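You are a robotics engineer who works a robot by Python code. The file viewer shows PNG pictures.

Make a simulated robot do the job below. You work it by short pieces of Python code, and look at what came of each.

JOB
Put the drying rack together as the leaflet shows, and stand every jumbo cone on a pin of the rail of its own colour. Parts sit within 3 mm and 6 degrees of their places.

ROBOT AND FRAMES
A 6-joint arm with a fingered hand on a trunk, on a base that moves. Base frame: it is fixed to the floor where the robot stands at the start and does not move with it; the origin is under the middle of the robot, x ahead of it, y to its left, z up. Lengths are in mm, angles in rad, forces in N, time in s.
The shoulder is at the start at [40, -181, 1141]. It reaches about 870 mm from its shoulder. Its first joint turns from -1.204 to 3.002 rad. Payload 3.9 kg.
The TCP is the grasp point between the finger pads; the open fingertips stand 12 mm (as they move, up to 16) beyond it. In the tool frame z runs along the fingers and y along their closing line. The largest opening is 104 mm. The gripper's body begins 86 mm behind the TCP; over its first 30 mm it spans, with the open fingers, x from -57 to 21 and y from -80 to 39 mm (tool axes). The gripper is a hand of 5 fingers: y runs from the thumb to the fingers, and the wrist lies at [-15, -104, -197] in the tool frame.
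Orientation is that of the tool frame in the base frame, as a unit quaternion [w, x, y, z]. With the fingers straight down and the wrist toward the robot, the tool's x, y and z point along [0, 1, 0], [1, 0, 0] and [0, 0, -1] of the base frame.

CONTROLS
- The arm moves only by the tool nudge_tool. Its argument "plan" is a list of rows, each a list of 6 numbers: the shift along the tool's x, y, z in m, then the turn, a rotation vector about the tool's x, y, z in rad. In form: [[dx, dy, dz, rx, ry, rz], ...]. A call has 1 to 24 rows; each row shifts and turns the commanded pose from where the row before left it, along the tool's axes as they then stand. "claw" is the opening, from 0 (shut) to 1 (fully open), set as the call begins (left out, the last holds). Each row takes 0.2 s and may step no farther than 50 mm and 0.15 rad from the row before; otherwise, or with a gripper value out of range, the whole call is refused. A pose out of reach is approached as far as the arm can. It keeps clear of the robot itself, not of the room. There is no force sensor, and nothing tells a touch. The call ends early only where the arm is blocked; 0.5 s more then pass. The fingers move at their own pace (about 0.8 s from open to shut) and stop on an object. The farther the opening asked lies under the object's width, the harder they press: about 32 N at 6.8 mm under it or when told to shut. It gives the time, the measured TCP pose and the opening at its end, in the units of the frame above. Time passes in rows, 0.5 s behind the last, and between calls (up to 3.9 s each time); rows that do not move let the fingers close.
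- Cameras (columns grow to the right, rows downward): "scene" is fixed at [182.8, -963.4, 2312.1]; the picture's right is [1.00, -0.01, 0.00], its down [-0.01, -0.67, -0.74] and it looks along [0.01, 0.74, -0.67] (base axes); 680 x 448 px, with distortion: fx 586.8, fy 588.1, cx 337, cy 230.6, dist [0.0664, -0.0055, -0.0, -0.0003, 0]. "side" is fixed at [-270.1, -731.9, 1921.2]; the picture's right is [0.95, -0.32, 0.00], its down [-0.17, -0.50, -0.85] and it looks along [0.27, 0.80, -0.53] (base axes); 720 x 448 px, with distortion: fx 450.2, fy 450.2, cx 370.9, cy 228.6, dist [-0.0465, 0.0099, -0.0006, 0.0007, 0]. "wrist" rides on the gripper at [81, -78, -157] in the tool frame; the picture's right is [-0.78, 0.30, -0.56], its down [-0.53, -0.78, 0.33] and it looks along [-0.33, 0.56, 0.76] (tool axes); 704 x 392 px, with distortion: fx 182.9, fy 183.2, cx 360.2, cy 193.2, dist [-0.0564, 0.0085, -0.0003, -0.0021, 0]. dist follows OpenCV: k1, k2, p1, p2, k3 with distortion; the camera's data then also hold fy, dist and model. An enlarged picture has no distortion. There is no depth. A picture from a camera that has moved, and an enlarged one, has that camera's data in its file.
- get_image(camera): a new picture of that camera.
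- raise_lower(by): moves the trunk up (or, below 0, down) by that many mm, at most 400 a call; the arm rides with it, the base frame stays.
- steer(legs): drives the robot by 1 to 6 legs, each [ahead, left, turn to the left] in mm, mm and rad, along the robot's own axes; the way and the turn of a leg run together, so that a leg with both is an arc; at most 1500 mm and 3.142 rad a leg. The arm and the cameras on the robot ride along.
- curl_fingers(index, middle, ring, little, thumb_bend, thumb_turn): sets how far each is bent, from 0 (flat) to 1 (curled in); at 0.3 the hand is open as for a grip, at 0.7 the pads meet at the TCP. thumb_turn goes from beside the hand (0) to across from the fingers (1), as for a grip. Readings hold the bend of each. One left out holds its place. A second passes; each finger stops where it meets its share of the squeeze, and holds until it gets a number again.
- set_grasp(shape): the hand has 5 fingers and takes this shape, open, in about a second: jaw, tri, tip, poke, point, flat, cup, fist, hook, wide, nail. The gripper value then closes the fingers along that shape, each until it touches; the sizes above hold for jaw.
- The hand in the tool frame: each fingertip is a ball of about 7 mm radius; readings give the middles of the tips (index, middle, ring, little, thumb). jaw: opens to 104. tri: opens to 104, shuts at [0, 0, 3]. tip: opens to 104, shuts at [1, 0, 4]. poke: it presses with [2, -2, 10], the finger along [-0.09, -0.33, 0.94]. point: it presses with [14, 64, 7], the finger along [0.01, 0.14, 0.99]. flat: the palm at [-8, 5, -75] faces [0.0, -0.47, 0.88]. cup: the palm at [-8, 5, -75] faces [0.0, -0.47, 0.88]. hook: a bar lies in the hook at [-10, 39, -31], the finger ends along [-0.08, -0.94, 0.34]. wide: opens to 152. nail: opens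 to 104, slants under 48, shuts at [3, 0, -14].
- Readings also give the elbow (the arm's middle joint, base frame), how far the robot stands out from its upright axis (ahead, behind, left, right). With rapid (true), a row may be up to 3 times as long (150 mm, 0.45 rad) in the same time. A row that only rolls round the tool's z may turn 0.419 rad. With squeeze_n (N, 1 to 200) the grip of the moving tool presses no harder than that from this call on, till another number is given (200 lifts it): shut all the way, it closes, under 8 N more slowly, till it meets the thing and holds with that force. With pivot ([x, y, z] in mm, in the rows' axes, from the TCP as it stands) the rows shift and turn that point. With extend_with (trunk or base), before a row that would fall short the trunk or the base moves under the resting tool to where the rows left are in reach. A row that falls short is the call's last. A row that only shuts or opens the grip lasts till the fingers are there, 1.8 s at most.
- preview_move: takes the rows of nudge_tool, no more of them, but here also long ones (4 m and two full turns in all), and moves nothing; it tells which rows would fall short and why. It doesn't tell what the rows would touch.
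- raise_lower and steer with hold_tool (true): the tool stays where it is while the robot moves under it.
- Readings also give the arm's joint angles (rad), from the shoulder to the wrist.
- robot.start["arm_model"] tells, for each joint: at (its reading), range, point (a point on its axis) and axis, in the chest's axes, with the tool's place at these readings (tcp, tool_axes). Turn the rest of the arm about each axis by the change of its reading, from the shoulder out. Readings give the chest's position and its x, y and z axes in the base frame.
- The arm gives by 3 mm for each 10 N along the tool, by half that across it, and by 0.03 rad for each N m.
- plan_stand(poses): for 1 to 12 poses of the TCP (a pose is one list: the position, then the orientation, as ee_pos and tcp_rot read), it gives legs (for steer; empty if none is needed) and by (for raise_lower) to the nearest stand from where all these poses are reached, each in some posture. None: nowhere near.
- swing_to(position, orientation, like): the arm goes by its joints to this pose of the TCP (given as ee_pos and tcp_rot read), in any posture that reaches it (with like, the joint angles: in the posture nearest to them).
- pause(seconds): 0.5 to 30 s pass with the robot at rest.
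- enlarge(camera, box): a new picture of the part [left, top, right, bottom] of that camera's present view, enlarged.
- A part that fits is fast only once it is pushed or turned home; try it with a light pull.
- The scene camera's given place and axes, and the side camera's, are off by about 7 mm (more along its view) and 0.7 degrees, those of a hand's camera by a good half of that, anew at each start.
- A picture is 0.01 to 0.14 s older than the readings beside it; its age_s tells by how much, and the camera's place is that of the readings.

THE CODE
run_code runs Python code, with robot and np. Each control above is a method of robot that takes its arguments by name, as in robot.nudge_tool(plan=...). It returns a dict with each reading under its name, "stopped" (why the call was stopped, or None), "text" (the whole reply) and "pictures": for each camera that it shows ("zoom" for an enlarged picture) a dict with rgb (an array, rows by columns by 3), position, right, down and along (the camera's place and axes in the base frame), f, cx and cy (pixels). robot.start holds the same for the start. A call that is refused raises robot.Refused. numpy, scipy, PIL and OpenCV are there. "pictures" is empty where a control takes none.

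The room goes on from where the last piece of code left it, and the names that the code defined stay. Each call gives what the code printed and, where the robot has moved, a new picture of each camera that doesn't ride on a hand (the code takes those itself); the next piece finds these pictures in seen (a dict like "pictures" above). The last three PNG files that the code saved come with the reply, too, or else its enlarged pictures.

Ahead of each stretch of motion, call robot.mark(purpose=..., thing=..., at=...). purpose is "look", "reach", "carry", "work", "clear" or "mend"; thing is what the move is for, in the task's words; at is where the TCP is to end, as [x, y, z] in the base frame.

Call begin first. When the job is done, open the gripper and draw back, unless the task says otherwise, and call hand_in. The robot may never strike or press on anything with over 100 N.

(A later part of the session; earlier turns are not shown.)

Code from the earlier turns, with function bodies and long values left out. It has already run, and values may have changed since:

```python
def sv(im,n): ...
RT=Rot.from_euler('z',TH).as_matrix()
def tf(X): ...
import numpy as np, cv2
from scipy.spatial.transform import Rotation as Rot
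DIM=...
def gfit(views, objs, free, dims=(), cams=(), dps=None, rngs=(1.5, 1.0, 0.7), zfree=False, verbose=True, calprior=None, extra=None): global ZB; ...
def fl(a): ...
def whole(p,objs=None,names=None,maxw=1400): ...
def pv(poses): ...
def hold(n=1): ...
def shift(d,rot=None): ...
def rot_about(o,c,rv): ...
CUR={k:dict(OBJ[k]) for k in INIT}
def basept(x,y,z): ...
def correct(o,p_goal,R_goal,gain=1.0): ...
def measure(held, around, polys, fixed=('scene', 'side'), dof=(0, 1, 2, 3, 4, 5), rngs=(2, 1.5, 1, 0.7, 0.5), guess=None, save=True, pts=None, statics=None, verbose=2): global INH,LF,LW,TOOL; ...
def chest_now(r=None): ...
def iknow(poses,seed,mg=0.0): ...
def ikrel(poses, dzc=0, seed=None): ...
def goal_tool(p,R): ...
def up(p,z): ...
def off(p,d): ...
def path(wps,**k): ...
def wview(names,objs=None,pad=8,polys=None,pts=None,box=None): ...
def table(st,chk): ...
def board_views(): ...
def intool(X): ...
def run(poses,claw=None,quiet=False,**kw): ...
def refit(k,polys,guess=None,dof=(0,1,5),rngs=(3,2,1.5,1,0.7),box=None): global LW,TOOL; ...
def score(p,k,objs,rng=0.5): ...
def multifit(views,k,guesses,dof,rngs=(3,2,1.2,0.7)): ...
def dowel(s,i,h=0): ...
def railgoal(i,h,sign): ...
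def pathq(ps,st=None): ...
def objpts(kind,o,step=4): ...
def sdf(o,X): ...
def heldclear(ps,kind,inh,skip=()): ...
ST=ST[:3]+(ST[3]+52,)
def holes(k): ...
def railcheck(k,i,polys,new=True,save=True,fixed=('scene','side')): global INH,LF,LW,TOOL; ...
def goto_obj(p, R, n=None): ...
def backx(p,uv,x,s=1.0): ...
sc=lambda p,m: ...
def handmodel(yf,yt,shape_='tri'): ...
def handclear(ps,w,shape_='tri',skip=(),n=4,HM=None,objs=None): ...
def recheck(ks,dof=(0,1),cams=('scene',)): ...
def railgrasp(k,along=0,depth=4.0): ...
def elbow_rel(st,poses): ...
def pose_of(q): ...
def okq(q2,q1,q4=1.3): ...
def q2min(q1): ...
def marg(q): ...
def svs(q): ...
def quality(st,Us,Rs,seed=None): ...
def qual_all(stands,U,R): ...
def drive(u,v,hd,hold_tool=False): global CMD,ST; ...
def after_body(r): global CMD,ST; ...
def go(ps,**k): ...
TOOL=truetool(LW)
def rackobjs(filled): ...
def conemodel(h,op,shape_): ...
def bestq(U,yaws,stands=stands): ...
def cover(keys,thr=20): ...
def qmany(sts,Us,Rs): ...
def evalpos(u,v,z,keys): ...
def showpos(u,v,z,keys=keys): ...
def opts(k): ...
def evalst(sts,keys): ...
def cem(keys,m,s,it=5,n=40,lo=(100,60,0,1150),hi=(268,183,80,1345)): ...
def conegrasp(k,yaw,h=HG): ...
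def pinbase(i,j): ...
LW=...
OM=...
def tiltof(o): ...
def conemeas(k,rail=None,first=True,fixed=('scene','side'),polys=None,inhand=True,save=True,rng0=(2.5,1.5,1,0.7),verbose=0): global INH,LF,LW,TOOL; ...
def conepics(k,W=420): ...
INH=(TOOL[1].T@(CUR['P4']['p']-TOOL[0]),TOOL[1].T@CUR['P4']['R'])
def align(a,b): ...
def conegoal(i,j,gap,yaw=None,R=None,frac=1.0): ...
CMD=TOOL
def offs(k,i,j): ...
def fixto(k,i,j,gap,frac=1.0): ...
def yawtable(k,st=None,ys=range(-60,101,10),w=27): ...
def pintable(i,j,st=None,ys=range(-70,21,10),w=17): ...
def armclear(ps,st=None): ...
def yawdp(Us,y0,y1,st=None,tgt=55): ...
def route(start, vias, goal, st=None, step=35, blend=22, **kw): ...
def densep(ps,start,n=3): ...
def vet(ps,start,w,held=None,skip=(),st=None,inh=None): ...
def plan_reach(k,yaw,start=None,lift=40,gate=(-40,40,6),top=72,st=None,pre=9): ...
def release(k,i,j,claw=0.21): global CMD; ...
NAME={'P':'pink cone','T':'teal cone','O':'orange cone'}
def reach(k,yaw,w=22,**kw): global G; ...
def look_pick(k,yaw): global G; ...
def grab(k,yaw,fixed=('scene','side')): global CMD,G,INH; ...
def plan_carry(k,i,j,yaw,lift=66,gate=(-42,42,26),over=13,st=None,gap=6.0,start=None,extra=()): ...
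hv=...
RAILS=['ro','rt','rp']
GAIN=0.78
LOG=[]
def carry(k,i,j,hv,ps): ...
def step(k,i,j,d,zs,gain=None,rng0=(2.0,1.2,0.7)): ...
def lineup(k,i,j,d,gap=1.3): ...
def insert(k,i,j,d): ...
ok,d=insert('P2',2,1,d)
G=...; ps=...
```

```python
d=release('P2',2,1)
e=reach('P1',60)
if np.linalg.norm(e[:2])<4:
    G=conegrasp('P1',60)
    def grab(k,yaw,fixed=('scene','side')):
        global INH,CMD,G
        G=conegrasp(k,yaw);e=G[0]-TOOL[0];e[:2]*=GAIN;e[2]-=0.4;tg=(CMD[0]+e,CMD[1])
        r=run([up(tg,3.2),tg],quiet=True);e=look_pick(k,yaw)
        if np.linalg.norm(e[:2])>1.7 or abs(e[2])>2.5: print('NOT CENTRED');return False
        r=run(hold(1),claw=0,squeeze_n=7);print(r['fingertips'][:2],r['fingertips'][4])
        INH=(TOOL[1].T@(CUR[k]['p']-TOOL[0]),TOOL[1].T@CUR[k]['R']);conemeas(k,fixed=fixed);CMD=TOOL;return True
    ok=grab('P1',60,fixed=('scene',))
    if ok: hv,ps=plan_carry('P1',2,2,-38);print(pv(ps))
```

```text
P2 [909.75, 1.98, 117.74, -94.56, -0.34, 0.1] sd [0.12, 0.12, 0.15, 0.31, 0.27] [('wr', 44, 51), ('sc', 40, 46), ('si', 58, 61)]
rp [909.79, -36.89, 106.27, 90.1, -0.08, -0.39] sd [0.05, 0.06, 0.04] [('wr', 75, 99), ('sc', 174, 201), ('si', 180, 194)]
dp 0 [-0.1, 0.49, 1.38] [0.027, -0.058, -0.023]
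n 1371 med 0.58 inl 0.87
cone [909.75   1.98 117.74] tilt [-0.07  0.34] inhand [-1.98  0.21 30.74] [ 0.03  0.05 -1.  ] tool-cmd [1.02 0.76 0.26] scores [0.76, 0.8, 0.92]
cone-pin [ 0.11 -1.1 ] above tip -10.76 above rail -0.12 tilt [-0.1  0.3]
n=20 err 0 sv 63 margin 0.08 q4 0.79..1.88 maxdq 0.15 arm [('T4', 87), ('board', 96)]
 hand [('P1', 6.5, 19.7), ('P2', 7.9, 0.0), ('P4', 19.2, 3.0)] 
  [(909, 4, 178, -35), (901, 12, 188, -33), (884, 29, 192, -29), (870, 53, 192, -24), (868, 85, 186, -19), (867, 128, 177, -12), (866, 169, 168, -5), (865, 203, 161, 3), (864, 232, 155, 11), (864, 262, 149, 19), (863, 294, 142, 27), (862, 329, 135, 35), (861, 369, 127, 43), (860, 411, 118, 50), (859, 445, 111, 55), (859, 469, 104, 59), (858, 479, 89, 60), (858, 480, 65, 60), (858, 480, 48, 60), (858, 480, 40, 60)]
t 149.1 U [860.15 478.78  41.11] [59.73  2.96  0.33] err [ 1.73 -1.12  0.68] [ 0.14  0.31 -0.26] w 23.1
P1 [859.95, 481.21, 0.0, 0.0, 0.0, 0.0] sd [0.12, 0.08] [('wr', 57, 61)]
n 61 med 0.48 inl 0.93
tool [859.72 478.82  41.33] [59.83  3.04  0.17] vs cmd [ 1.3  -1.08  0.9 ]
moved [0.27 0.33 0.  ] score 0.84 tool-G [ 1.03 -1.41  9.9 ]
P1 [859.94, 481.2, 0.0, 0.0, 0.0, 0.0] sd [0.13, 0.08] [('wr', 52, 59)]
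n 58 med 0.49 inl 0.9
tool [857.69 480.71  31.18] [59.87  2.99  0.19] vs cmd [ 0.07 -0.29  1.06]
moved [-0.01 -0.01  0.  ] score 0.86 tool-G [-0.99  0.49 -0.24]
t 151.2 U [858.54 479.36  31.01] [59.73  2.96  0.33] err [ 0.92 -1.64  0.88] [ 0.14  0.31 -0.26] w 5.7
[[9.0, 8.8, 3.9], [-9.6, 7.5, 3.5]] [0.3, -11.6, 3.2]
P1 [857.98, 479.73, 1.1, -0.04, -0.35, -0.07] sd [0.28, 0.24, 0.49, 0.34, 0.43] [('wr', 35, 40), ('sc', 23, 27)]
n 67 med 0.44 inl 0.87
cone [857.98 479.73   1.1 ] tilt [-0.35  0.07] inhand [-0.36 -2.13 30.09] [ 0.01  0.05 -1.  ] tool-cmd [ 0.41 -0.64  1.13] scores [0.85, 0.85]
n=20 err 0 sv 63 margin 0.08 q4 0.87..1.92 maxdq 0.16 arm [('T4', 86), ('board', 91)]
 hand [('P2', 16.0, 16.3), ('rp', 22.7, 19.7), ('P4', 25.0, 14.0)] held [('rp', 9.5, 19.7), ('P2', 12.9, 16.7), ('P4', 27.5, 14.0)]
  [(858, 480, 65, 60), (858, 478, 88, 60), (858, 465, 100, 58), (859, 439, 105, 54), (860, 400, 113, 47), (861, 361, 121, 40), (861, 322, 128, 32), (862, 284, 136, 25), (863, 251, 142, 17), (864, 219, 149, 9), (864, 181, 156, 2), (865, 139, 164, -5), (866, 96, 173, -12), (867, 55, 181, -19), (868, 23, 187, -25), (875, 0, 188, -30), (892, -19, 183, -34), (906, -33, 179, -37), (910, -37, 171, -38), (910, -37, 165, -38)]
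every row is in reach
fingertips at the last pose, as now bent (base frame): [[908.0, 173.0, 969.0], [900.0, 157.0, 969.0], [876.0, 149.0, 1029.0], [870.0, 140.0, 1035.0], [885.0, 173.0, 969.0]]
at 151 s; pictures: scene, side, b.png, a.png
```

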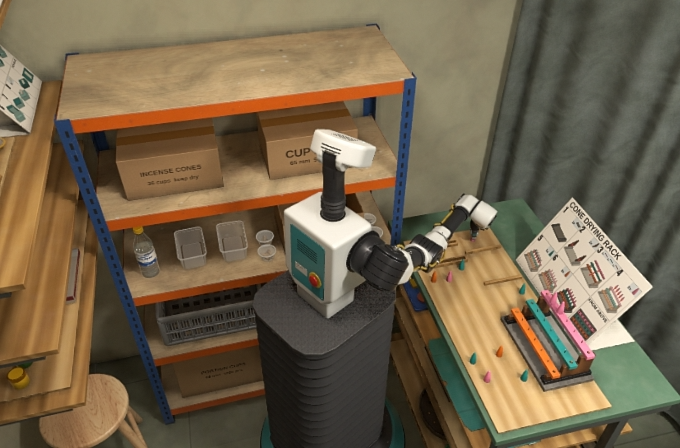

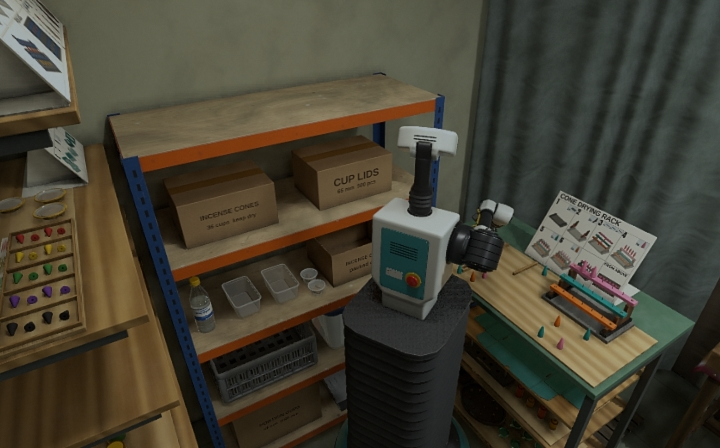

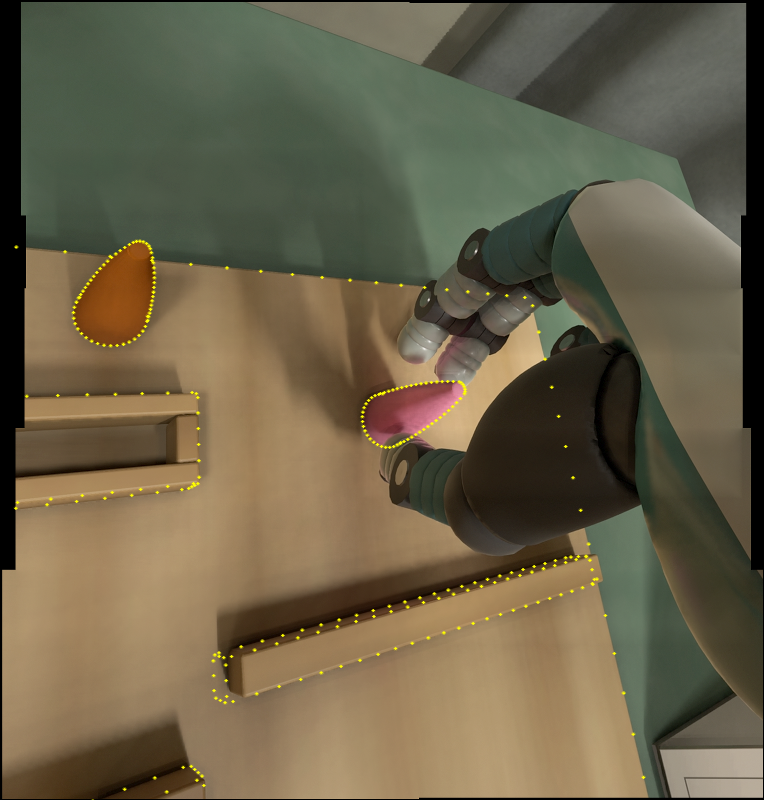

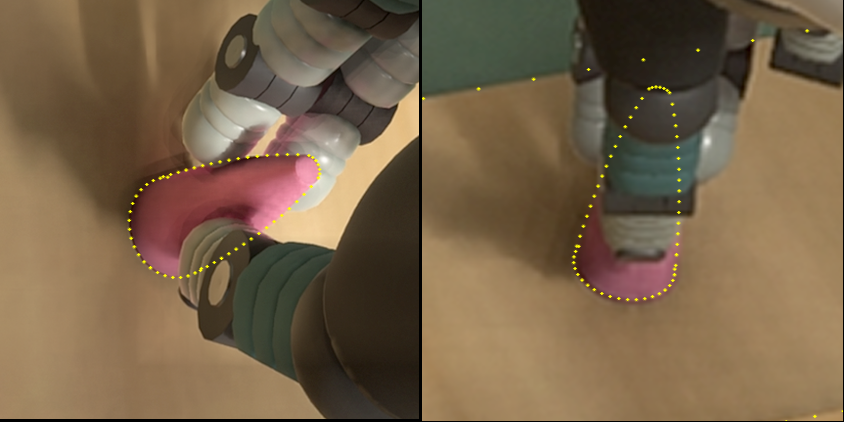

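```python
HIST=[];CUM=np.zeros(2)
def step(k,i,j,d,zs,gain=None,rng0=(2.0,1.2,0.7)):
    global CUM
    wts=np.array([0.75**n for n in range(len(HIST))])[::-1];est=(np.array(HIST)*wts[:,None]).sum(0)/(wts.sum()+(0.25 if len(HIST)==1 else 0.05));c=-est-CUM
    if gain is not None: c=c*gain
    r=run([shift([c[0],c[1],z]) for z in zs],quiet=True);CUM=CUM+c;conemeas(k,RAILS[i],rng0=rng0);d2=offs(k,i,j);HIST.append(d2[:2]-CUM);LOG.append((np.r_[c,zs[-1]],d2-d));print('  cmd',LOG[-1][0],'got',LOG[-1][1]);return d2
def carry(k,i,j,hv,ps):
    global HIST,CUM
    robot.mark(purpose='carry',thing=NAME[k[0]],at=fl(up(hv,-16)[0]))
    r=go(ps);conemeas(k,RAILS[i]);d=offs(k,i,j);HIST=[d[:2].copy()];CUM=np.zeros(2);return d
def insert(k,i,j,d):
    a=d[2]-DIM['pH'];dz=-(a+3.6)
    d=step(k,i,j,d,(dz*0.25,dz*0.6,dz))
    if d[2]-DIM['pH']>-1.9 or np.linalg.norm(tiltof(CUR[k]))>5.5 or np.linalg.norm(d[:2])>1.8: print('NOT IN');return False,d
    dz=-(d[2]+0.5);d=step(k,i,j,d,(dz*0.3,dz*0.65,dz*0.9,dz))
    return d[2]<0.9,d
_gfit=gfit
def place(k,i,j,hv,ps):
    d=carry(k,i,j,hv,ps)
    if not(np.linalg.norm(d[:2])<4.5 and 2.5<d[2]-DIM['pH']<9.5 and np.linalg.norm(tiltof(CUR[k]))<4): print('CHECK hover');return False,d
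    d=lineup(k,i,j,d)
    if np.linalg.norm(d[:2])>1.1: print('CHECK lineup');return False,d
    return insert(k,i,j,d)
ok,d=place('P1',2,2,hv,ps);print(ok)
```

```text
t 155.8 U [910.5  -39.74 164.81] [-37.92   3.17   0.29] err [ 0.23 -2.53  0.2 ] [-0.36 -0.12  0.1 ] w 6.4
P1 [911.98, -36.84, 134.03, -97.65, 2.81, 1.91] sd [0.2, 0.15, 0.17, 0.39, 0.35] [('wr', 26, 39), ('sc', 27, 32), ('si', 40, 45)]
rp [909.81, -36.89, 106.27, 90.07, -0.08, -0.39] sd [0.05, 0.08, 0.04] [('wr', 38, 67), ('sc', 176, 201), ('si', 158, 165)]
dp 0 [-0.54, -0.34, 0.19] [-0.088, -0.112, -0.065]
n 1211 med 0.56 inl 0.85
cone [911.98 -36.84 134.03] tilt [-2.26 -2.53] inhand [ 0.89 -0.44 31.25] [-0.05  0.05 -1.  ] tool-cmd [0.09 0.32 0.65] scores [0.62, 0.88, 0.76]
cone-pin [2.24 0.07] above tip 5.58 above rail 16.22 tilt [-2.3 -2.5]
P1 [910.42, -36.29, 129.75, -97.61, 3.74, 2.02] sd [0.21, 0.16, 0.17, 0.41, 0.39] [('wr', 20, 39), ('sc', 29, 33), ('si', 47, 48)]
rp [909.8, -36.89, 106.27, 90.08, -0.08, -0.39] sd [0.05, 0.08, 0.04] [('wr', 48, 65), ('sc', 167, 191), ('si', 150, 157)]
dp 0 [0.97, 1.35, 0.27] [0.116, -0.039, -0.015]
n 1183 med 0.61 inl 0.88
cone [910.42 -36.29 129.75] tilt [-2.5  -3.43] inhand [ 1.27 -0.59 30.99] [-0.06  0.05 -1.  ] tool-cmd [0.21 0.25 0.39] scores [0.36, 0.82, 0.94]
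cone-pin [0.7  0.61] above tip 1.3 above rail 11.94 tilt [-2.5 -3.4]
  cmd [-1.79 -0.06 -4.28] got [-1.54  0.54 -4.28]
P1 [909.85, -35.83, 126.56, -97.66, 3.65, 1.54] sd [0.13, 0.13, 0.16, 0.32, 0.26] [('wr', 40, 40), ('sc', 27, 32), ('si', 45, 47)]
rp [909.79, -36.89, 106.27, 90.09, -0.08, -0.39] sd [0.05, 0.08, 0.04] [('wr', 48, 66), ('sc', 162, 186), ('si', 147, 154)]
dp 0 [1.68, -0.21, 0.3] [0.001, -0.009, 0.01]
n 1177 med 0.6 inl 0.9
cone [909.85 -35.83 126.56] tilt [-2.01 -3.41] inhand [ 1.26 -1.27 30.86] [-0.06  0.06 -1.  ] tool-cmd [0.72 0.66 2.01] scores [1.0, 0.66, 0.91]
cone-pin [0.15 1.08] above tip -1.89 above rail 8.75 tilt [-2.  -3.4]
  cmd [-0.52 -0.34 -4.9 ] got [-0.55  0.47 -3.19]
NOT IN
False
at 158 s; pictures: scene, side, a.png
```

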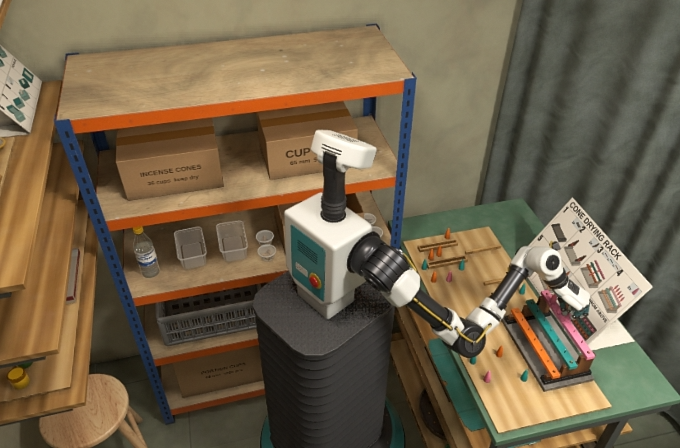

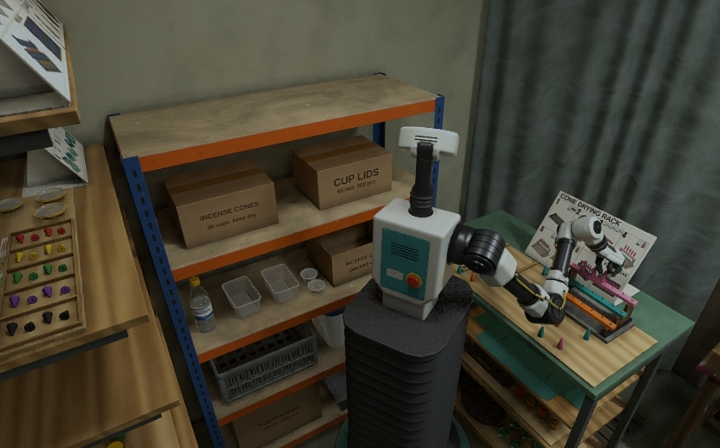

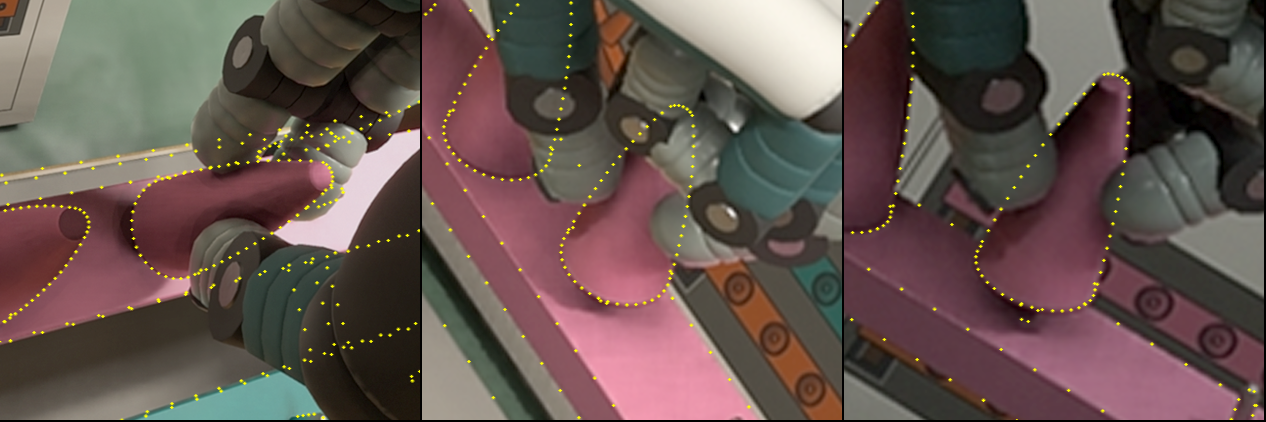

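```python
def step(k,i,j,d,zs,gain=None,rng0=(2.0,1.2,0.7),tiltfix=0.0):
    global CUM
    wts=np.array([0.75**n for n in range(len(HIST))])[::-1];est=(np.array(HIST)*wts[:,None]).sum(0)/(wts.sum()+(0.25 if len(HIST)==1 else 0.05));c=-est-CUM
    if gain is not None: c=c*gain
    rv=Rot.from_matrix(align(CUR[k]['R'][:,2],np.array([0,0,1.]))).as_rotvec()*tiltfix;A_=Rot.from_rotvec(rv).as_matrix();arm=TOOL[0]-CUR[k]['p']
    ps=[(CMD[0]+A_@arm-arm+RT@np.r_[c,z],A_@CMD[1]) for z in zs]
    r=run(ps,quiet=True);CUM=CUM+c;conemeas(k,RAILS[i],rng0=rng0);d2=offs(k,i,j);HIST.append(d2[:2]-CUM);LOG.append((np.r_[c,zs[-1]],d2-d));print('  cmd',LOG[-1][0],'got',LOG[-1][1],'turned',np.degrees(np.linalg.norm(rv)).round(1));return d2
def lineup(k,i,j,d,gap=1.3):
    robot.mark(purpose='work',thing=NAME[k[0]],at=fl(CMD[0]-RT@d))
    dz=gap+DIM['pH']-d[2];return step(k,i,j,d,(dz*0.4,dz*0.8,dz),tiltfix=0.9 if np.linalg.norm(tiltof(CUR[k]))>1.5 else 0)
d=step('P1',2,2,d,(0,-1,-2.5),tiltfix=0.85)
```

```text
P1 [910.38, -36.46, 123.55, -97.74, 0.7, 1.22] sd [0.22, 0.17, 0.17, 0.4, 0.38] [('wr', 28, 39), ('sc', 31, 35), ('si', 44, 48)]
rp [909.73, -36.9, 106.27, 90.12, -0.08, -0.39] sd [0.05, 0.08, 0.04] [('wr', 57, 65), ('sc', 160, 186), ('si', 149, 157)]
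dp 0 [0.2, -0.42, 0.18] [0.033, -0.07, -0.016]
n 1132 med 0.6 inl 0.89
cone [910.38 -36.46 123.55] tilt [-1.3  -0.53] inhand [ 1.66 -0.67 31.04] [-0.07  0.05 -1.  ] tool-cmd [0.5  0.63 1.66] scores [0.65, 0.71, 0.81]
cone-pin [0.72 0.45] above tip -4.9 above rail 5.74 tilt [-1.3 -0.5]
  cmd [-0.05 -0.46 -2.5 ] got [ 0.57 -0.63 -3.01] turned 3.4
at 158 s; pictures: scene, side, a.png
```

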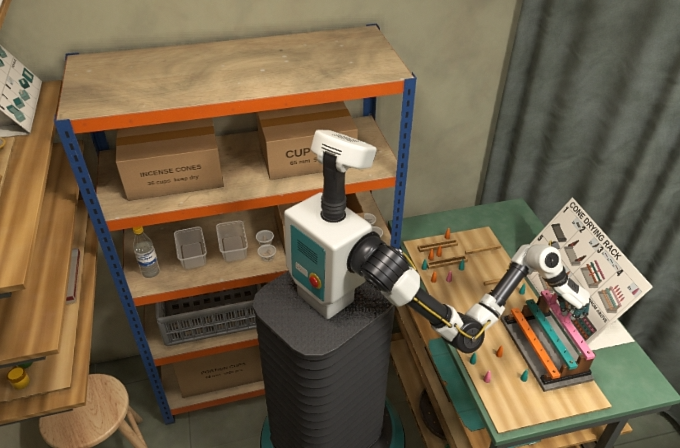

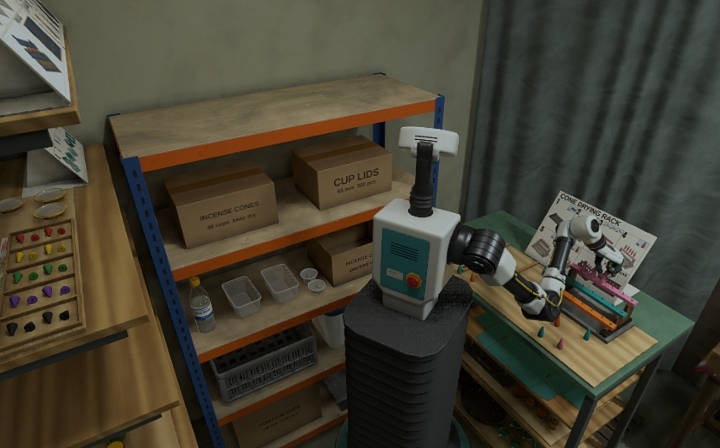

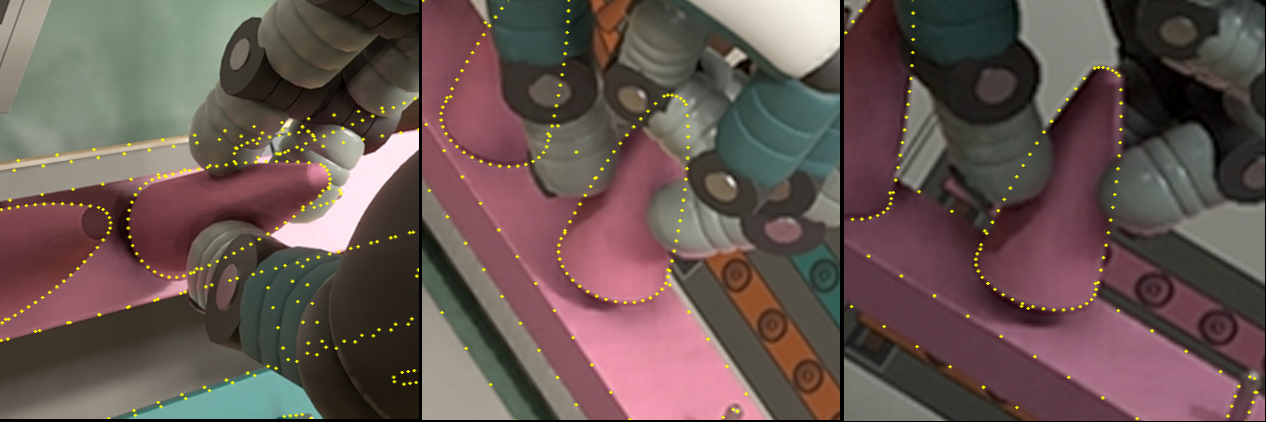

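```python
dz=-(d[2]+0.6);d=step('P1',2,2,d,(dz*0.4,dz*0.8,dz))
kk=['P3','P5','pl23','pl24','T1','T2','T3','T4','T5','pl10','pl14','O1','O2','O3','O4','O5','pl00','pl04']
sts=[(u,177,h,z) for u in (150,170) for h in (26,29,35,37) for z in (1285,1305)]
B,Y=evalst(sts,kk)
for s,b,y in zip(sts,B,Y): print(s,' '.join(f"{k}:{bb:.0f}" for k,bb,yy in zip(kk,b,y)))
```

```text
P1 [909.26, -36.46, 117.64, -97.73, 0.06, -0.01] sd [0.13, 0.14, 0.15, 0.34, 0.27] [('wr', 40, 40), ('sc', 29, 36), ('si', 43, 46)]
rp [909.68, -36.86, 106.27, 90.13, -0.08, -0.39] sd [0.05, 0.08, 0.04] [('wr', 59, 63), ('sc', 152, 181), ('si', 143, 153)]
dp 0 [0.24, -0.36, 0.58] [-0.013, -0.031, -0.06]
n 1112 med 0.56 inl 0.89
cone [909.26 -36.46 117.64] tilt [-0.   -0.06] inhand [ 0.93 -1.23 30.65] [-0.05  0.06 -1.  ] tool-cmd [0.48 1.   1.69] scores [0.9, 0.72, 0.87]
cone-pin [-0.34  0.41] above tip -10.81 above rail -0.17 tilt [-0.  -0.1]
  cmd [-0.25 -0.16 -6.34] got [-1.06 -0.04 -5.92] turned 0.0
(150, 177, 26, 1285) P3:104 P5:60 pl23:78 pl24:72 T1:-38 T2:93 T3:36 T4:82 T5:83 pl10:85 pl14:80 O1:10 O2:54 O3:59 O4:98 O5:-50 pl00:99 pl04:83
(150, 177, 26, 1305) P3:102 P5:69 pl23:76 pl24:69 T1:-33 T2:85 T3:-6 T4:88 T5:88 pl10:80 pl14:79 O1:16 O2:38 O3:59 O4:101 O5:-50 pl00:96 pl04:85
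(150, 177, 29, 1285) P3:101 P5:48 pl23:76 pl24:69 T1:-3 T2:97 T3:52 T4:73 T5:73 pl10:88 pl14:75 O1:41 O2:64 O3:96 O4:91 O5:-30 pl00:100 pl04:75
(150, 177, 29, 1305) P3:102 P5:58 pl23:76 pl24:70 T1:-0 T2:90 T3:28 T4:80 T5:80 pl10:84 pl14:77 O1:45 O2:51 O3:96 O4:95 O5:-50 pl00:98 pl04:79
(150, 177, 35, 1285) P3:101 P5:-1 pl23:67 pl24:60 T1:70 T2:100 T3:71 T4:43 T5:48 pl10:90 pl14:61 O1:98 O2:96 O3:90 O4:71 O5:-16 pl00:93 pl04:52
(150, 177, 35, 1305) P3:99 P5:30 pl23:68 pl24:62 T1:71 T2:97 T3:58 T4:61 T5:58 pl10:88 pl14:64 O1:91 O2:90 O3:94 O4:78 O5:-25 pl00:94 pl04:59
(150, 177, 37, 1285) P3:99 P5:-31 pl23:63 pl24:57 T1:95 T2:100 T3:76 T4:34 T5:35 pl10:86 pl14:53 O1:100 O2:99 O3:88 O4:64 O5:33 pl00:89 pl04:40
(150, 177, 37, 1305) P3:99 P5:11 pl23:64 pl24:57 T1:95 T2:97 T3:65 T4:54 T5:49 pl10:87 pl14:58 O1:94 O2:92 O3:92 O4:72 O5:-13 pl00:91 pl04:49
(170, 177, 26, 1285) P3:104 P5:55 pl23:82 pl24:76 T1:-46 T2:87 T3:65 T4:79 T5:78 pl10:94 pl14:82 O1:-23 O2:31 O3:24 O4:95 O5:-20 pl00:104 pl04:81
(170, 177, 26, 1305) P3:100 P5:64 pl23:83 pl24:77 T1:-33 T2:78 T3:48 T4:77 T5:84 pl10:90 pl14:83 O1:-22 O2:38 O3:25 O4:99 O5:-43 pl00:102 pl04:84
(170, 177, 29, 1285) P3:103 P5:42 pl23:79 pl24:73 T1:-45 T2:102 T3:75 T4:71 T5:67 pl10:96 pl14:76 O1:2 O2:61 O3:65 O4:87 O5:-17 pl00:102 pl04:71
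(170, 177, 29, 1305) P3:102 P5:53 pl23:79 pl24:73 T1:-41 T2:98 T3:61 T4:77 T5:75 pl10:93 pl14:78 O1:7 O2:66 O3:65 O4:92 O5:-29 pl00:102 pl04:76
(170, 177, 35, 1285) P3:97 P5:-11 pl23:69 pl24:62 T1:33 T2:102 T3:87 T4:41 T5:38 pl10:91 pl14:55 O1:70 O2:89 O3:86 O4:67 O5:44 pl00:92 pl04:42
(170, 177, 35, 1305) P3:100 P5:23 pl23:69 pl24:63 T1:33 T2:99 T3:78 T4:59 T5:51 pl10:92 pl14:60 O1:71 O2:81 O3:90 O4:75 O5:-6 pl00:95 pl04:51
(170, 177, 37, 1285) P3:94 P5:-30 pl23:64 pl24:56 T1:60 T2:101 T3:88 T4:32 T5:23 pl10:88 pl14:45 O1:94 O2:92 O3:84 O4:59 O5:56 pl00:87 pl04:26
(170, 177, 37, 1305) P3:98 P5:-2 pl23:66 pl24:59 T1:60 T2:99 T3:81 T4:52 T5:40 pl10:89 pl14:52 O1:94 O2:91 O3:88 O4:68 O5:36 pl00:90 pl04:39
at 160 s; pictures: scene, side, a.png
```

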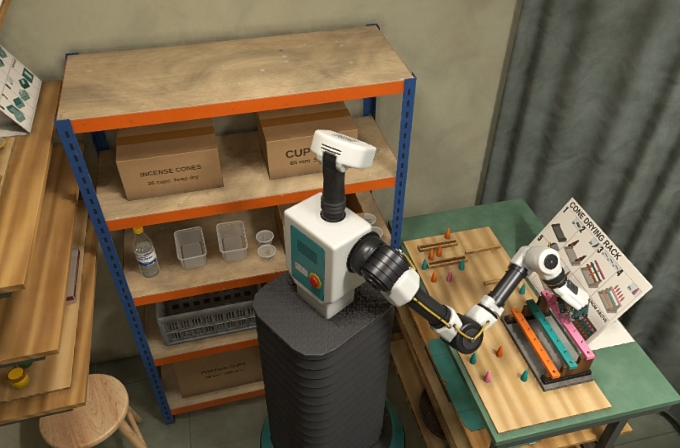

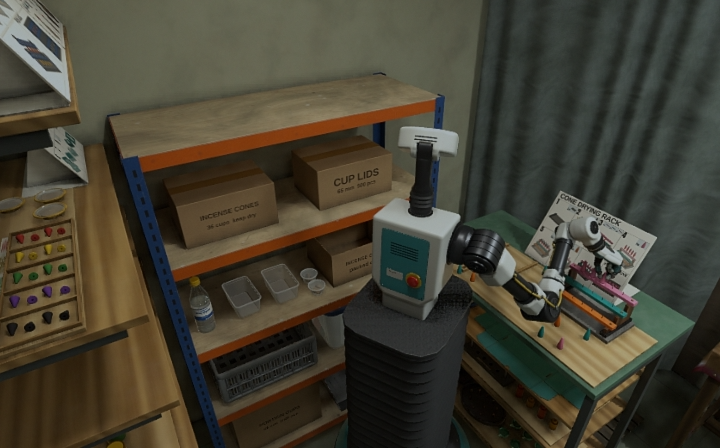

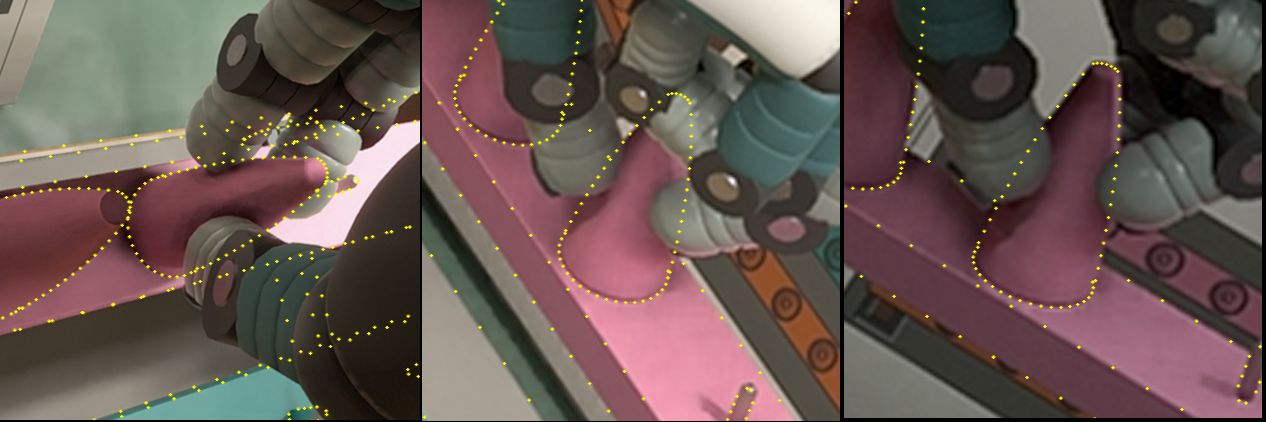

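```python
d=release('P1',2,2)
r=after_body(robot.raise_lower(by=52))
print(handclear([off(CMD,[-x,0,0]) for x in (0,20,40,60,80)],22))
robot.mark(purpose='reach',thing='pink cone',at=fl(conegrasp('P3',60)[0]))
r=drive(164,177,27.5)
refit('rp',OM);CMD=TOOL
sv(whole(LW,CUR,maxw=900),'b.png')
yawtable('P3',w=22);yawtable('P5',w=22);pintable(2,3,w=22);pintable(2,4,w=22)
```

```text
P1 [909.3, -36.64, 117.69, -97.73, -0.33, -0.06] sd [0.13, 0.15, 0.15, 0.37, 0.29] [('wr', 43, 51), ('sc', 37, 47), ('si', 48, 54)]
rp [909.68, -36.9, 106.27, 90.15, -0.08, -0.39] sd [0.05, 0.08, 0.04] [('wr', 67, 76), ('sc', 151, 182), ('si', 143, 152)]
dp 0 [0.78, 1.6, 0.72] [0.096, 0.046, -0.054]
n 1108 med 0.57 inl 0.89
cone [909.3  -36.64 117.69] tilt [0.11 0.32] inhand [ 1.03 -0.61 28.57] [-0.04  0.06 -1.  ] tool-cmd [ 0.1   0.96 -0.36] scores [0.71, 0.74, 0.83]
cone-pin [-0.3   0.28] above tip -10.76 above rail -0.12 tilt [0.1 0.3]
t 162.1 stand [ 239.3  178.7   28.6 1287.8] U [909.06 -35.67 197.47] [-37.83   3.35  -2.87] q [0.496, 0.511, 0.0, 1.576, -0.157, -1.731, 0.925] None []
[('P1', (22.6, 1, [8.0, 19.0, 10.0])), ('P2', (33.2, 0, [0.0, -21.0, 11.0])), ('rp', (56.3, 0, [0.0, -21.0, 11.0])), ('P4', (65.1, 0, [0.0, -19.0, 3.0]))]
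t 163.8 stand [ 161.4  175.7   27.6 1288.1] U [827.49 -49.87 198.48] [-38.9    3.27  -2.89] q [0.496, 0.511, 0.0, 1.578, -0.155, -1.735, 0.925] None []
rp [909.59, -36.46, 106.27, 90.02, -0.08, -0.39] sd [0.05, 0.17, 0.05] [('wr', 110, 114)]
n 114 med 0.34 inl 0.96
tool [826.68 -50.39 199.57] [-38.9    3.43  -2.88] vs cmd [-0.8  -0.52  1.08]
P3 -60:-91/28 -50:-118/23 -40:-34/18 -30:-37/13 -20:-36/9 -10:-165/8 0:-157/9 10:-154/12 20:-138/17 30:-99/23 40:-54/28 50:-5/32 60:43/34 70:85/37 80:100/34 90:102/31 100:94/28
P5 -60:45/26 -50:35/30 -40:18/36 -30:-22/42 -20:-49/47 -10:-50/52 0:-50/54 10:-50/51 20:-50/48 30:-50/45 40:-50/41 50:-50/37 60:-50/34 70:-47/32 80:-42/32 90:-27/32 100:-2/28
pin 2 3 -70:44/2 -60:60/6 -50:71/11 -40:77/16 -30:80/19 -20:78/23 -10:76/24 0:72/21 10:67/18 20:62/15
pin 2 4 -70:43/19 -60:58/19 -50:67/19 -40:73/20 -30:73/22 -20:71/24 -10:68/27 0:64/29 10:59/32 20:54/31
at 164 s; pictures: scene, side, a.png, b.png
```

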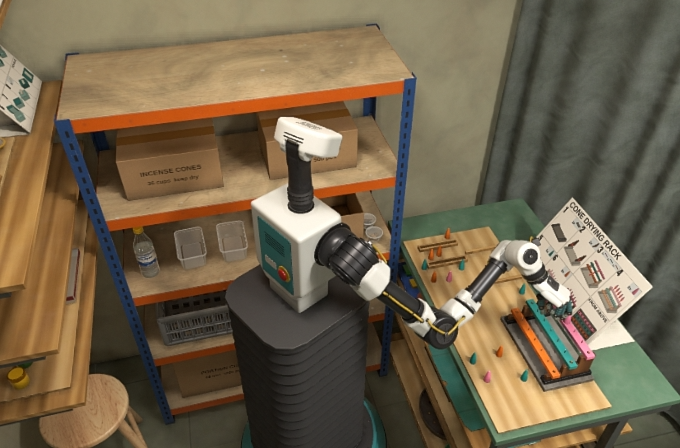

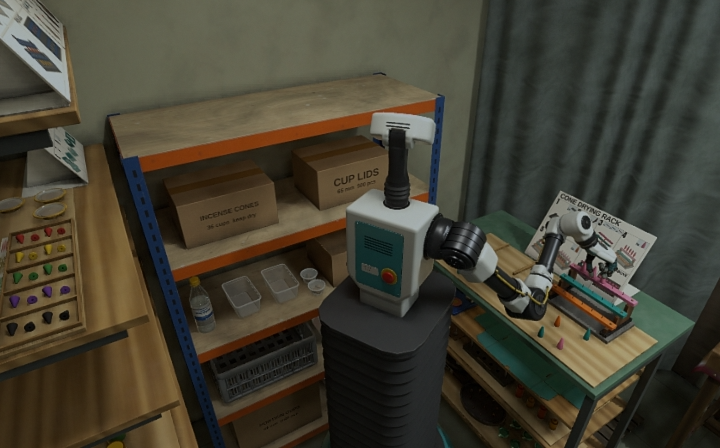

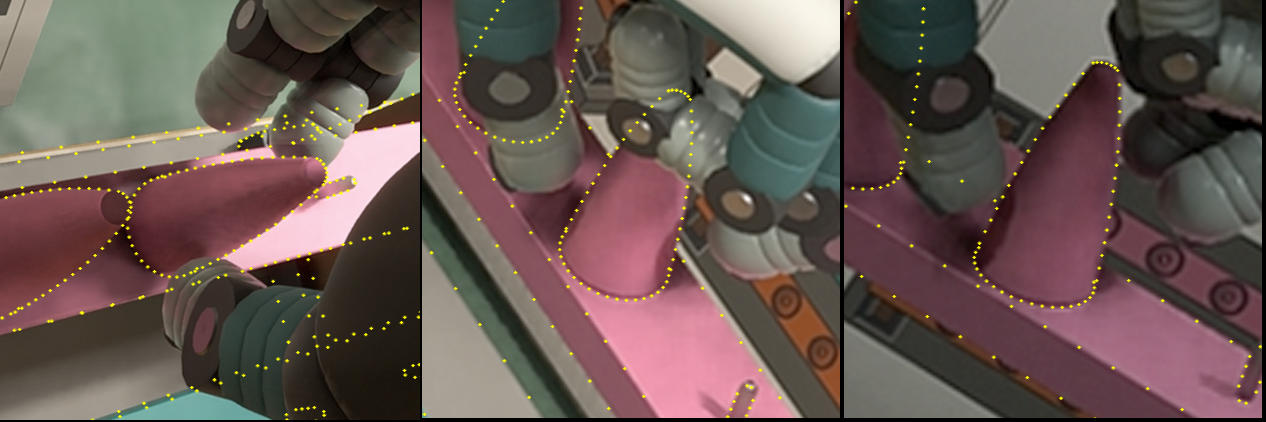

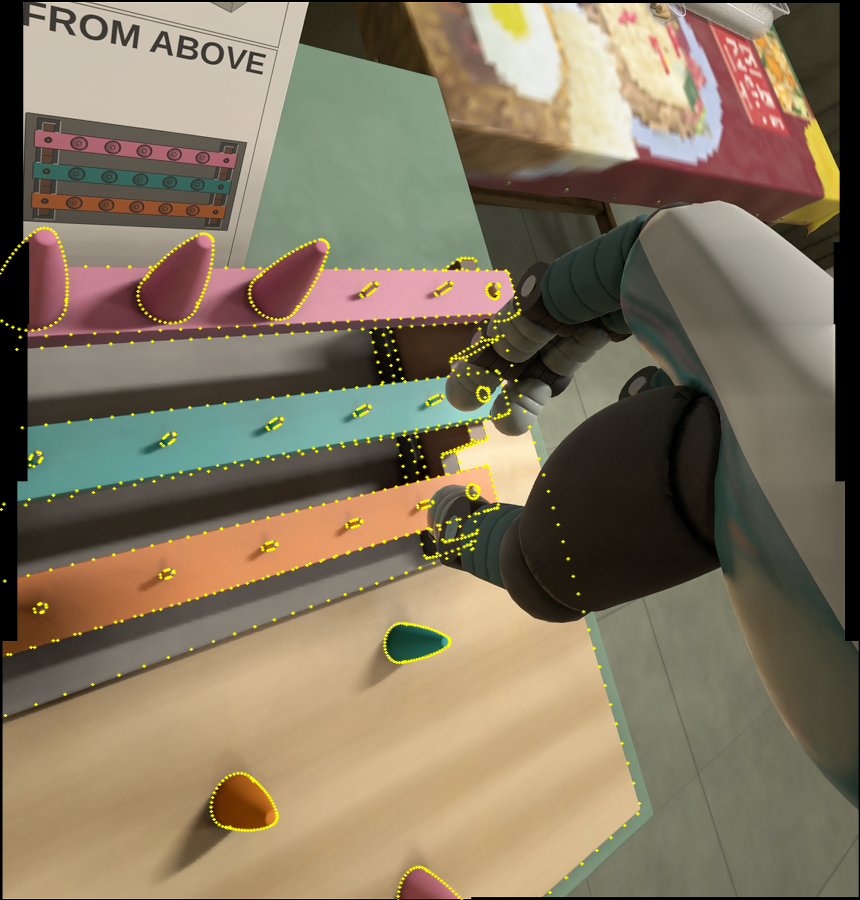

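```python
def reach(k,yaw,w=22,minclear=4.5,**kw):
    global G
    G,ps=plan_reach(k,yaw,**kw);vet(ps[1:],ps[0],w)
    q,e,s,m=quality(ST,[tf(p) for p,R in ps],[R for p,R in ps]);c=handclear(densep(ps[1:],ps[0]),w,n=1)[0]
    if e.max()>1 or s.min()<28 or m.min()<0.035 or c[1][0]<minclear: raise Exception('plan not good')
    robot.mark(purpose='reach',thing=NAME[k[0]],at=fl(G[0]))
    r=go(ps);return look_pick(k,yaw)
e=reach('P5',-56,lift=0,gate=None)
if np.linalg.norm(e[:2])<4:
    ok=grab('P5',-56)
    if ok: hv,ps=plan_carry('P5',2,3,-42,gate=(-50,-8,14));print(pv(ps))
```

```text
n=10 err 0 sv 43 margin 0.13 q4 1.67..2.10 maxdq 0.14 arm [('T4', 96), ('P5', 110)]
 hand [('P5', 6.5, 9.7), ('board', 25.0, 9.7), ('T4', 31.3, 9.7)] 
  [(800, -57, 186, -42), (772, -65, 171, -46), (735, -74, 152, -50), (700, -84, 133, -53), (671, -91, 118, -55), (651, -96, 105, -56), (643, -98, 85, -56), (643, -99, 62, -56), (643, -99, 47, -56), (643, -99, 40, -56)]
t 167.3 U [645.85 -98.71  40.11] [-56.08   2.66   0.09] err [ 3.32 -0.19 -0.32] [ 0.33  0.11 -0.07] w 22.1
P5 [643.02, -100.1, 0.0, 0.0, 0.0, 0.0] sd [0.08, 0.12] [('wr', 50, 54)]
n 54 med 0.4 inl 0.93
tool [645.23 -97.    41.3 ] [-55.96   2.79  -0.09] vs cmd [2.7  1.52 0.88]
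moved [ 0.16 -0.01  0.  ] score 0.98 tool-G [2.54 1.53 9.88]
P5 [643.0, -100.37, 0.0, 0.0, 0.0, 0.0] sd [0.08, 0.15] [('wr', 51, 59)]
n 58 med 0.61 inl 0.88
tool [642.8  -98.07  30.14] [-55.96   2.79  -0.05] vs cmd [ 2.26  1.65 -0.01]
moved [-0.02 -0.27  0.  ] score 0.86 tool-G [ 0.13  0.74 -1.29]
t 169.8 U [643.9  -99.6   29.51] [-56.08   2.66   0.09] err [ 3.35  0.12 -0.64] [ 0.33  0.11 -0.07] w 6.0
[[8.2, 7.9, 3.6], [-9.2, 10.5, 3.6]] [-0.2, -11.8, 3.2]
P5 [642.71, -100.64, 0.02, 0.04, 1.18, 2.42] sd [0.13, 0.16, 0.2, 0.48, 0.3] [('wr', 33, 38), ('sc', 21, 23), ('si', 33, 37)]
n 98 med 0.4 inl 0.89
cone [ 642.71 -100.64    0.02] tilt [ 1.18 -2.42] inhand [-1.99  0.13 30.38] [-0.01  0.1  -1.  ] tool-cmd [2.93 1.54 0.2 ] scores [0.79, 0.87, 0.73]
n=12 err 0 sv 47 margin 0.18 q4 1.09..2.08 maxdq 0.16 arm [('P1', 109), ('P2', 112)]
 hand [('P1', 17.6, 11.7), ('rp', 23.6, 11.7), ('board', 34.9, 0.0)] held [('rp', 9.5, 11.7), ('P1', 22.2, 11.7), ('rt', 43.6, 7.3)]
  [(643, -98, 66, -56), (647, -98, 90, -56), (663, -97, 104, -56), (693, -94, 115, -55), (733, -91, 131, -53), (774, -88, 146, -49), (816, -84, 162, -46), (852, -81, 175, -44), (881, -77, 178, -43), (902, -74, 177, -42), (909, -73, 172, -42), (909, -73, 165, -42)]
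every row is in reach
fingertips at the last pose, as now bent (base frame): [[913.0, 134.0, 968.0], [907.0, 118.0, 969.0], [878.0, 116.0, 1031.0], [871.0, 107.0, 1037.0], [891.0, 137.0, 967.0]]
at 170 s; pictures: scene, side, b.png, a.png
```

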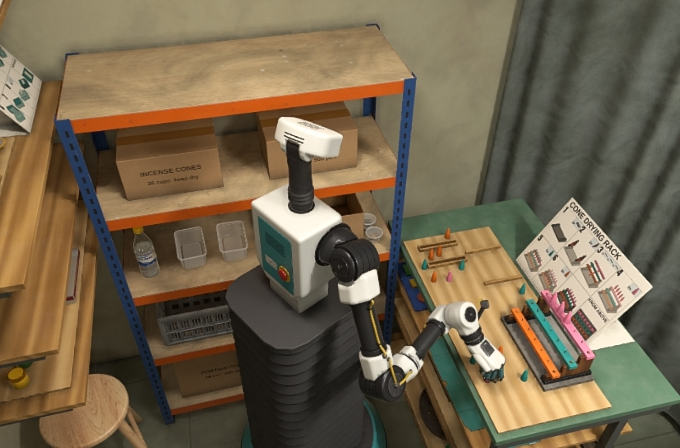

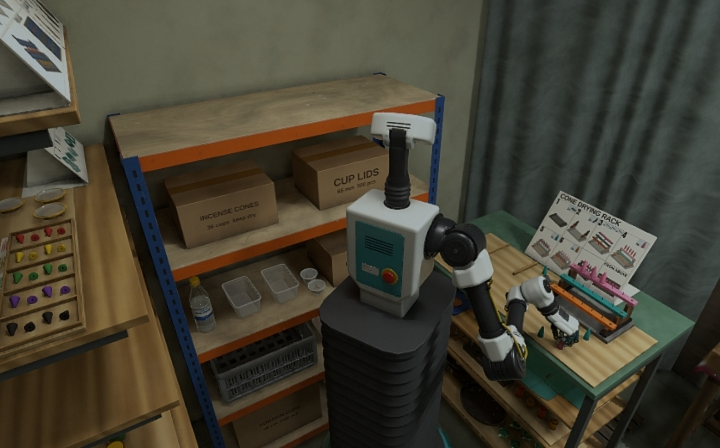

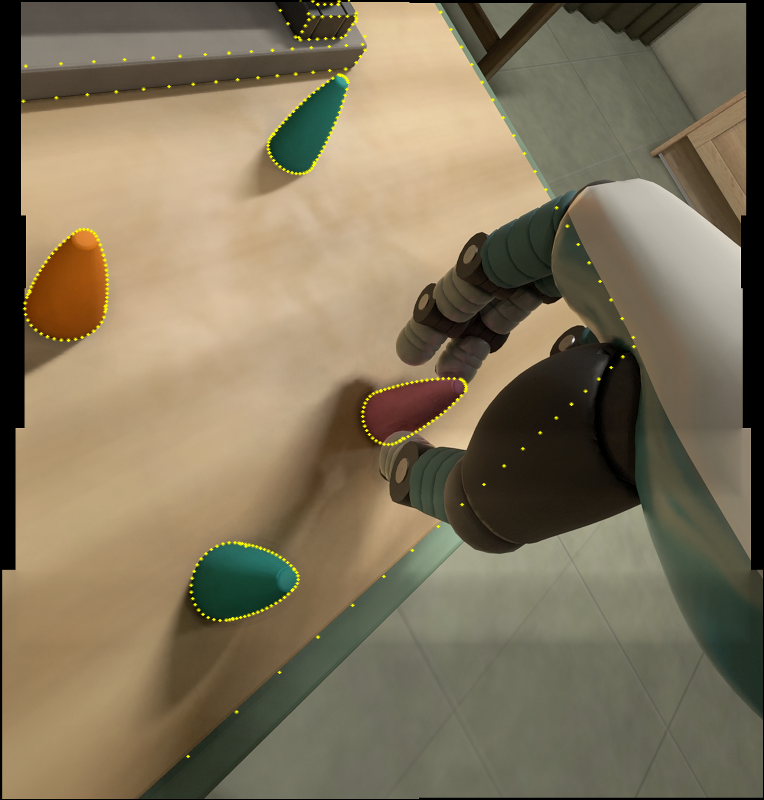

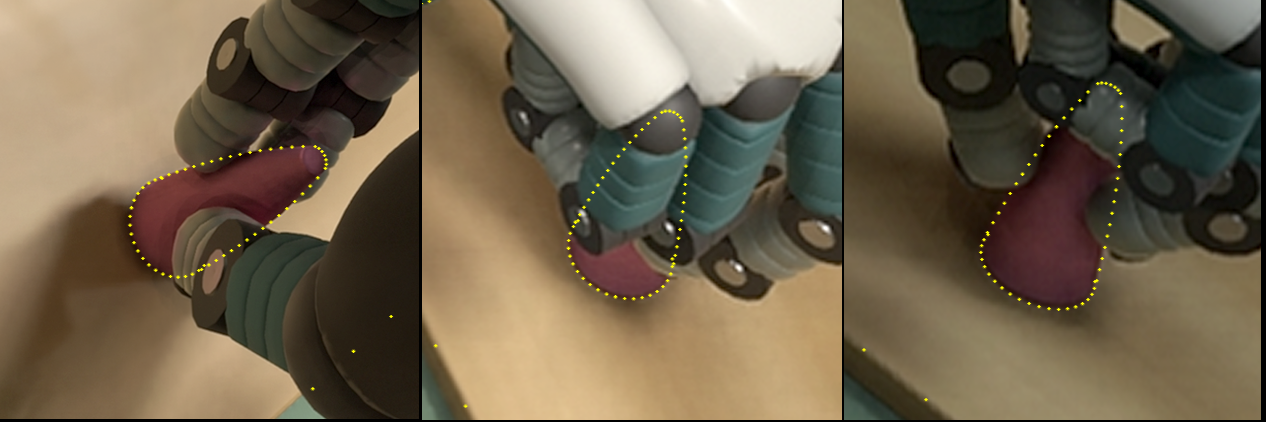

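```python
def insert(k,i,j,d):
    a=d[2]-DIM['pH'];dz=-(a+4.2);z0=INH[0][2]
    d=step(k,i,j,d,(dz*0.22,dz*0.55,dz))
    if d[2]-DIM['pH']>-2.2 or np.linalg.norm(tiltof(CUR[k]))>5 or np.linalg.norm(d[:2])>1.8: print('NOT IN');return False,d
    dz=-(d[2]+0.5);d=step(k,i,j,d,(dz*0.35,dz*0.75,dz))
    return d[2]<0.9,d
def place(k,i,j,hv,ps):
    d=carry(k,i,j,hv,ps)
    if not(np.linalg.norm(d[:2])<5 and 2.5<d[2]-DIM['pH']<10 and np.linalg.norm(tiltof(CUR[k]))<5.5): print('CHECK hover');return False,d
    d=lineup(k,i,j,d)
    if np.linalg.norm(d[:2])>1.15 or np.linalg.norm(tiltof(CUR[k]))>2.8: print('CHECK lineup');return False,d
    return insert(k,i,j,d)
ok,d=place('P5',2,3,hv,ps);print(ok)
```

```text
t 173.4 U [907.72 -73.99 164.11] [-41.84   5.53  -0.34] err [-1.03 -1.2  -0.5 ] [ 0.02 -0.1   0.13] w 4.6
P5 [909.67, -76.82, 133.74, 14.23, -0.69, -2.56] sd [0.17, 0.16, 0.19, 0.44, 0.34] [('wr', 29, 38), ('sc', 25, 29), ('si', 30, 42)]
rp [909.75, -36.92, 106.27, 90.06, -0.08, -0.39] sd [0.06, 0.08, 0.04] [('wr', 37, 63), ('sc', 160, 175), ('si', 150, 159)]
dp 0 [-0.51, -0.27, 0.28] [0.016, -0.064, -0.195]
n 1092 med 0.6 inl 0.87
cone [909.67 -76.82 133.74] tilt [-1.29  2.31] inhand [-2.44  0.85 29.71] [ 0.01  0.05 -1.  ] tool-cmd [-0.03  0.47 -1.4 ] scores [0.71, 0.79, 0.62]
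cone-pin [-0.04  0.1 ] above tip 5.35 above rail 15.99 tilt [-1.3  2.3]
P5 [908.61, -78.23, 131.61, 14.2, 0.29, -0.25] sd [0.2, 0.17, 0.18, 0.42, 0.38] [('wr', 26, 38), ('sc', 28, 29), ('si', 37, 48)]
rp [909.76, -36.86, 106.27, 90.08, -0.08, -0.39] sd [0.05, 0.09, 0.04] [('wr', 50, 58), ('sc', 154, 172), ('si', 146, 152)]
dp 0 [0.63, -0.54, -0.46] [-0.048, 0.028, -0.101]
n 1084 med 0.65 inl 0.9
cone [908.61 -78.23 131.61] tilt [0.22 0.31] inhand [-2.6   0.82 29.71] [ 0.01  0.05 -1.  ] tool-cmd [-0.92 -0.8   0.53] scores [0.61, 0.86, 0.65]
cone-pin [-1.12 -1.38] above tip 3.22 above rail 13.86 tilt [0.2 0.3]
  cmd [ 0.04 -0.08 -4.05] got [-1.08 -1.47 -2.13] turned 2.4
CHECK lineup
False
at 174 s; pictures: scene, side, a.png
```

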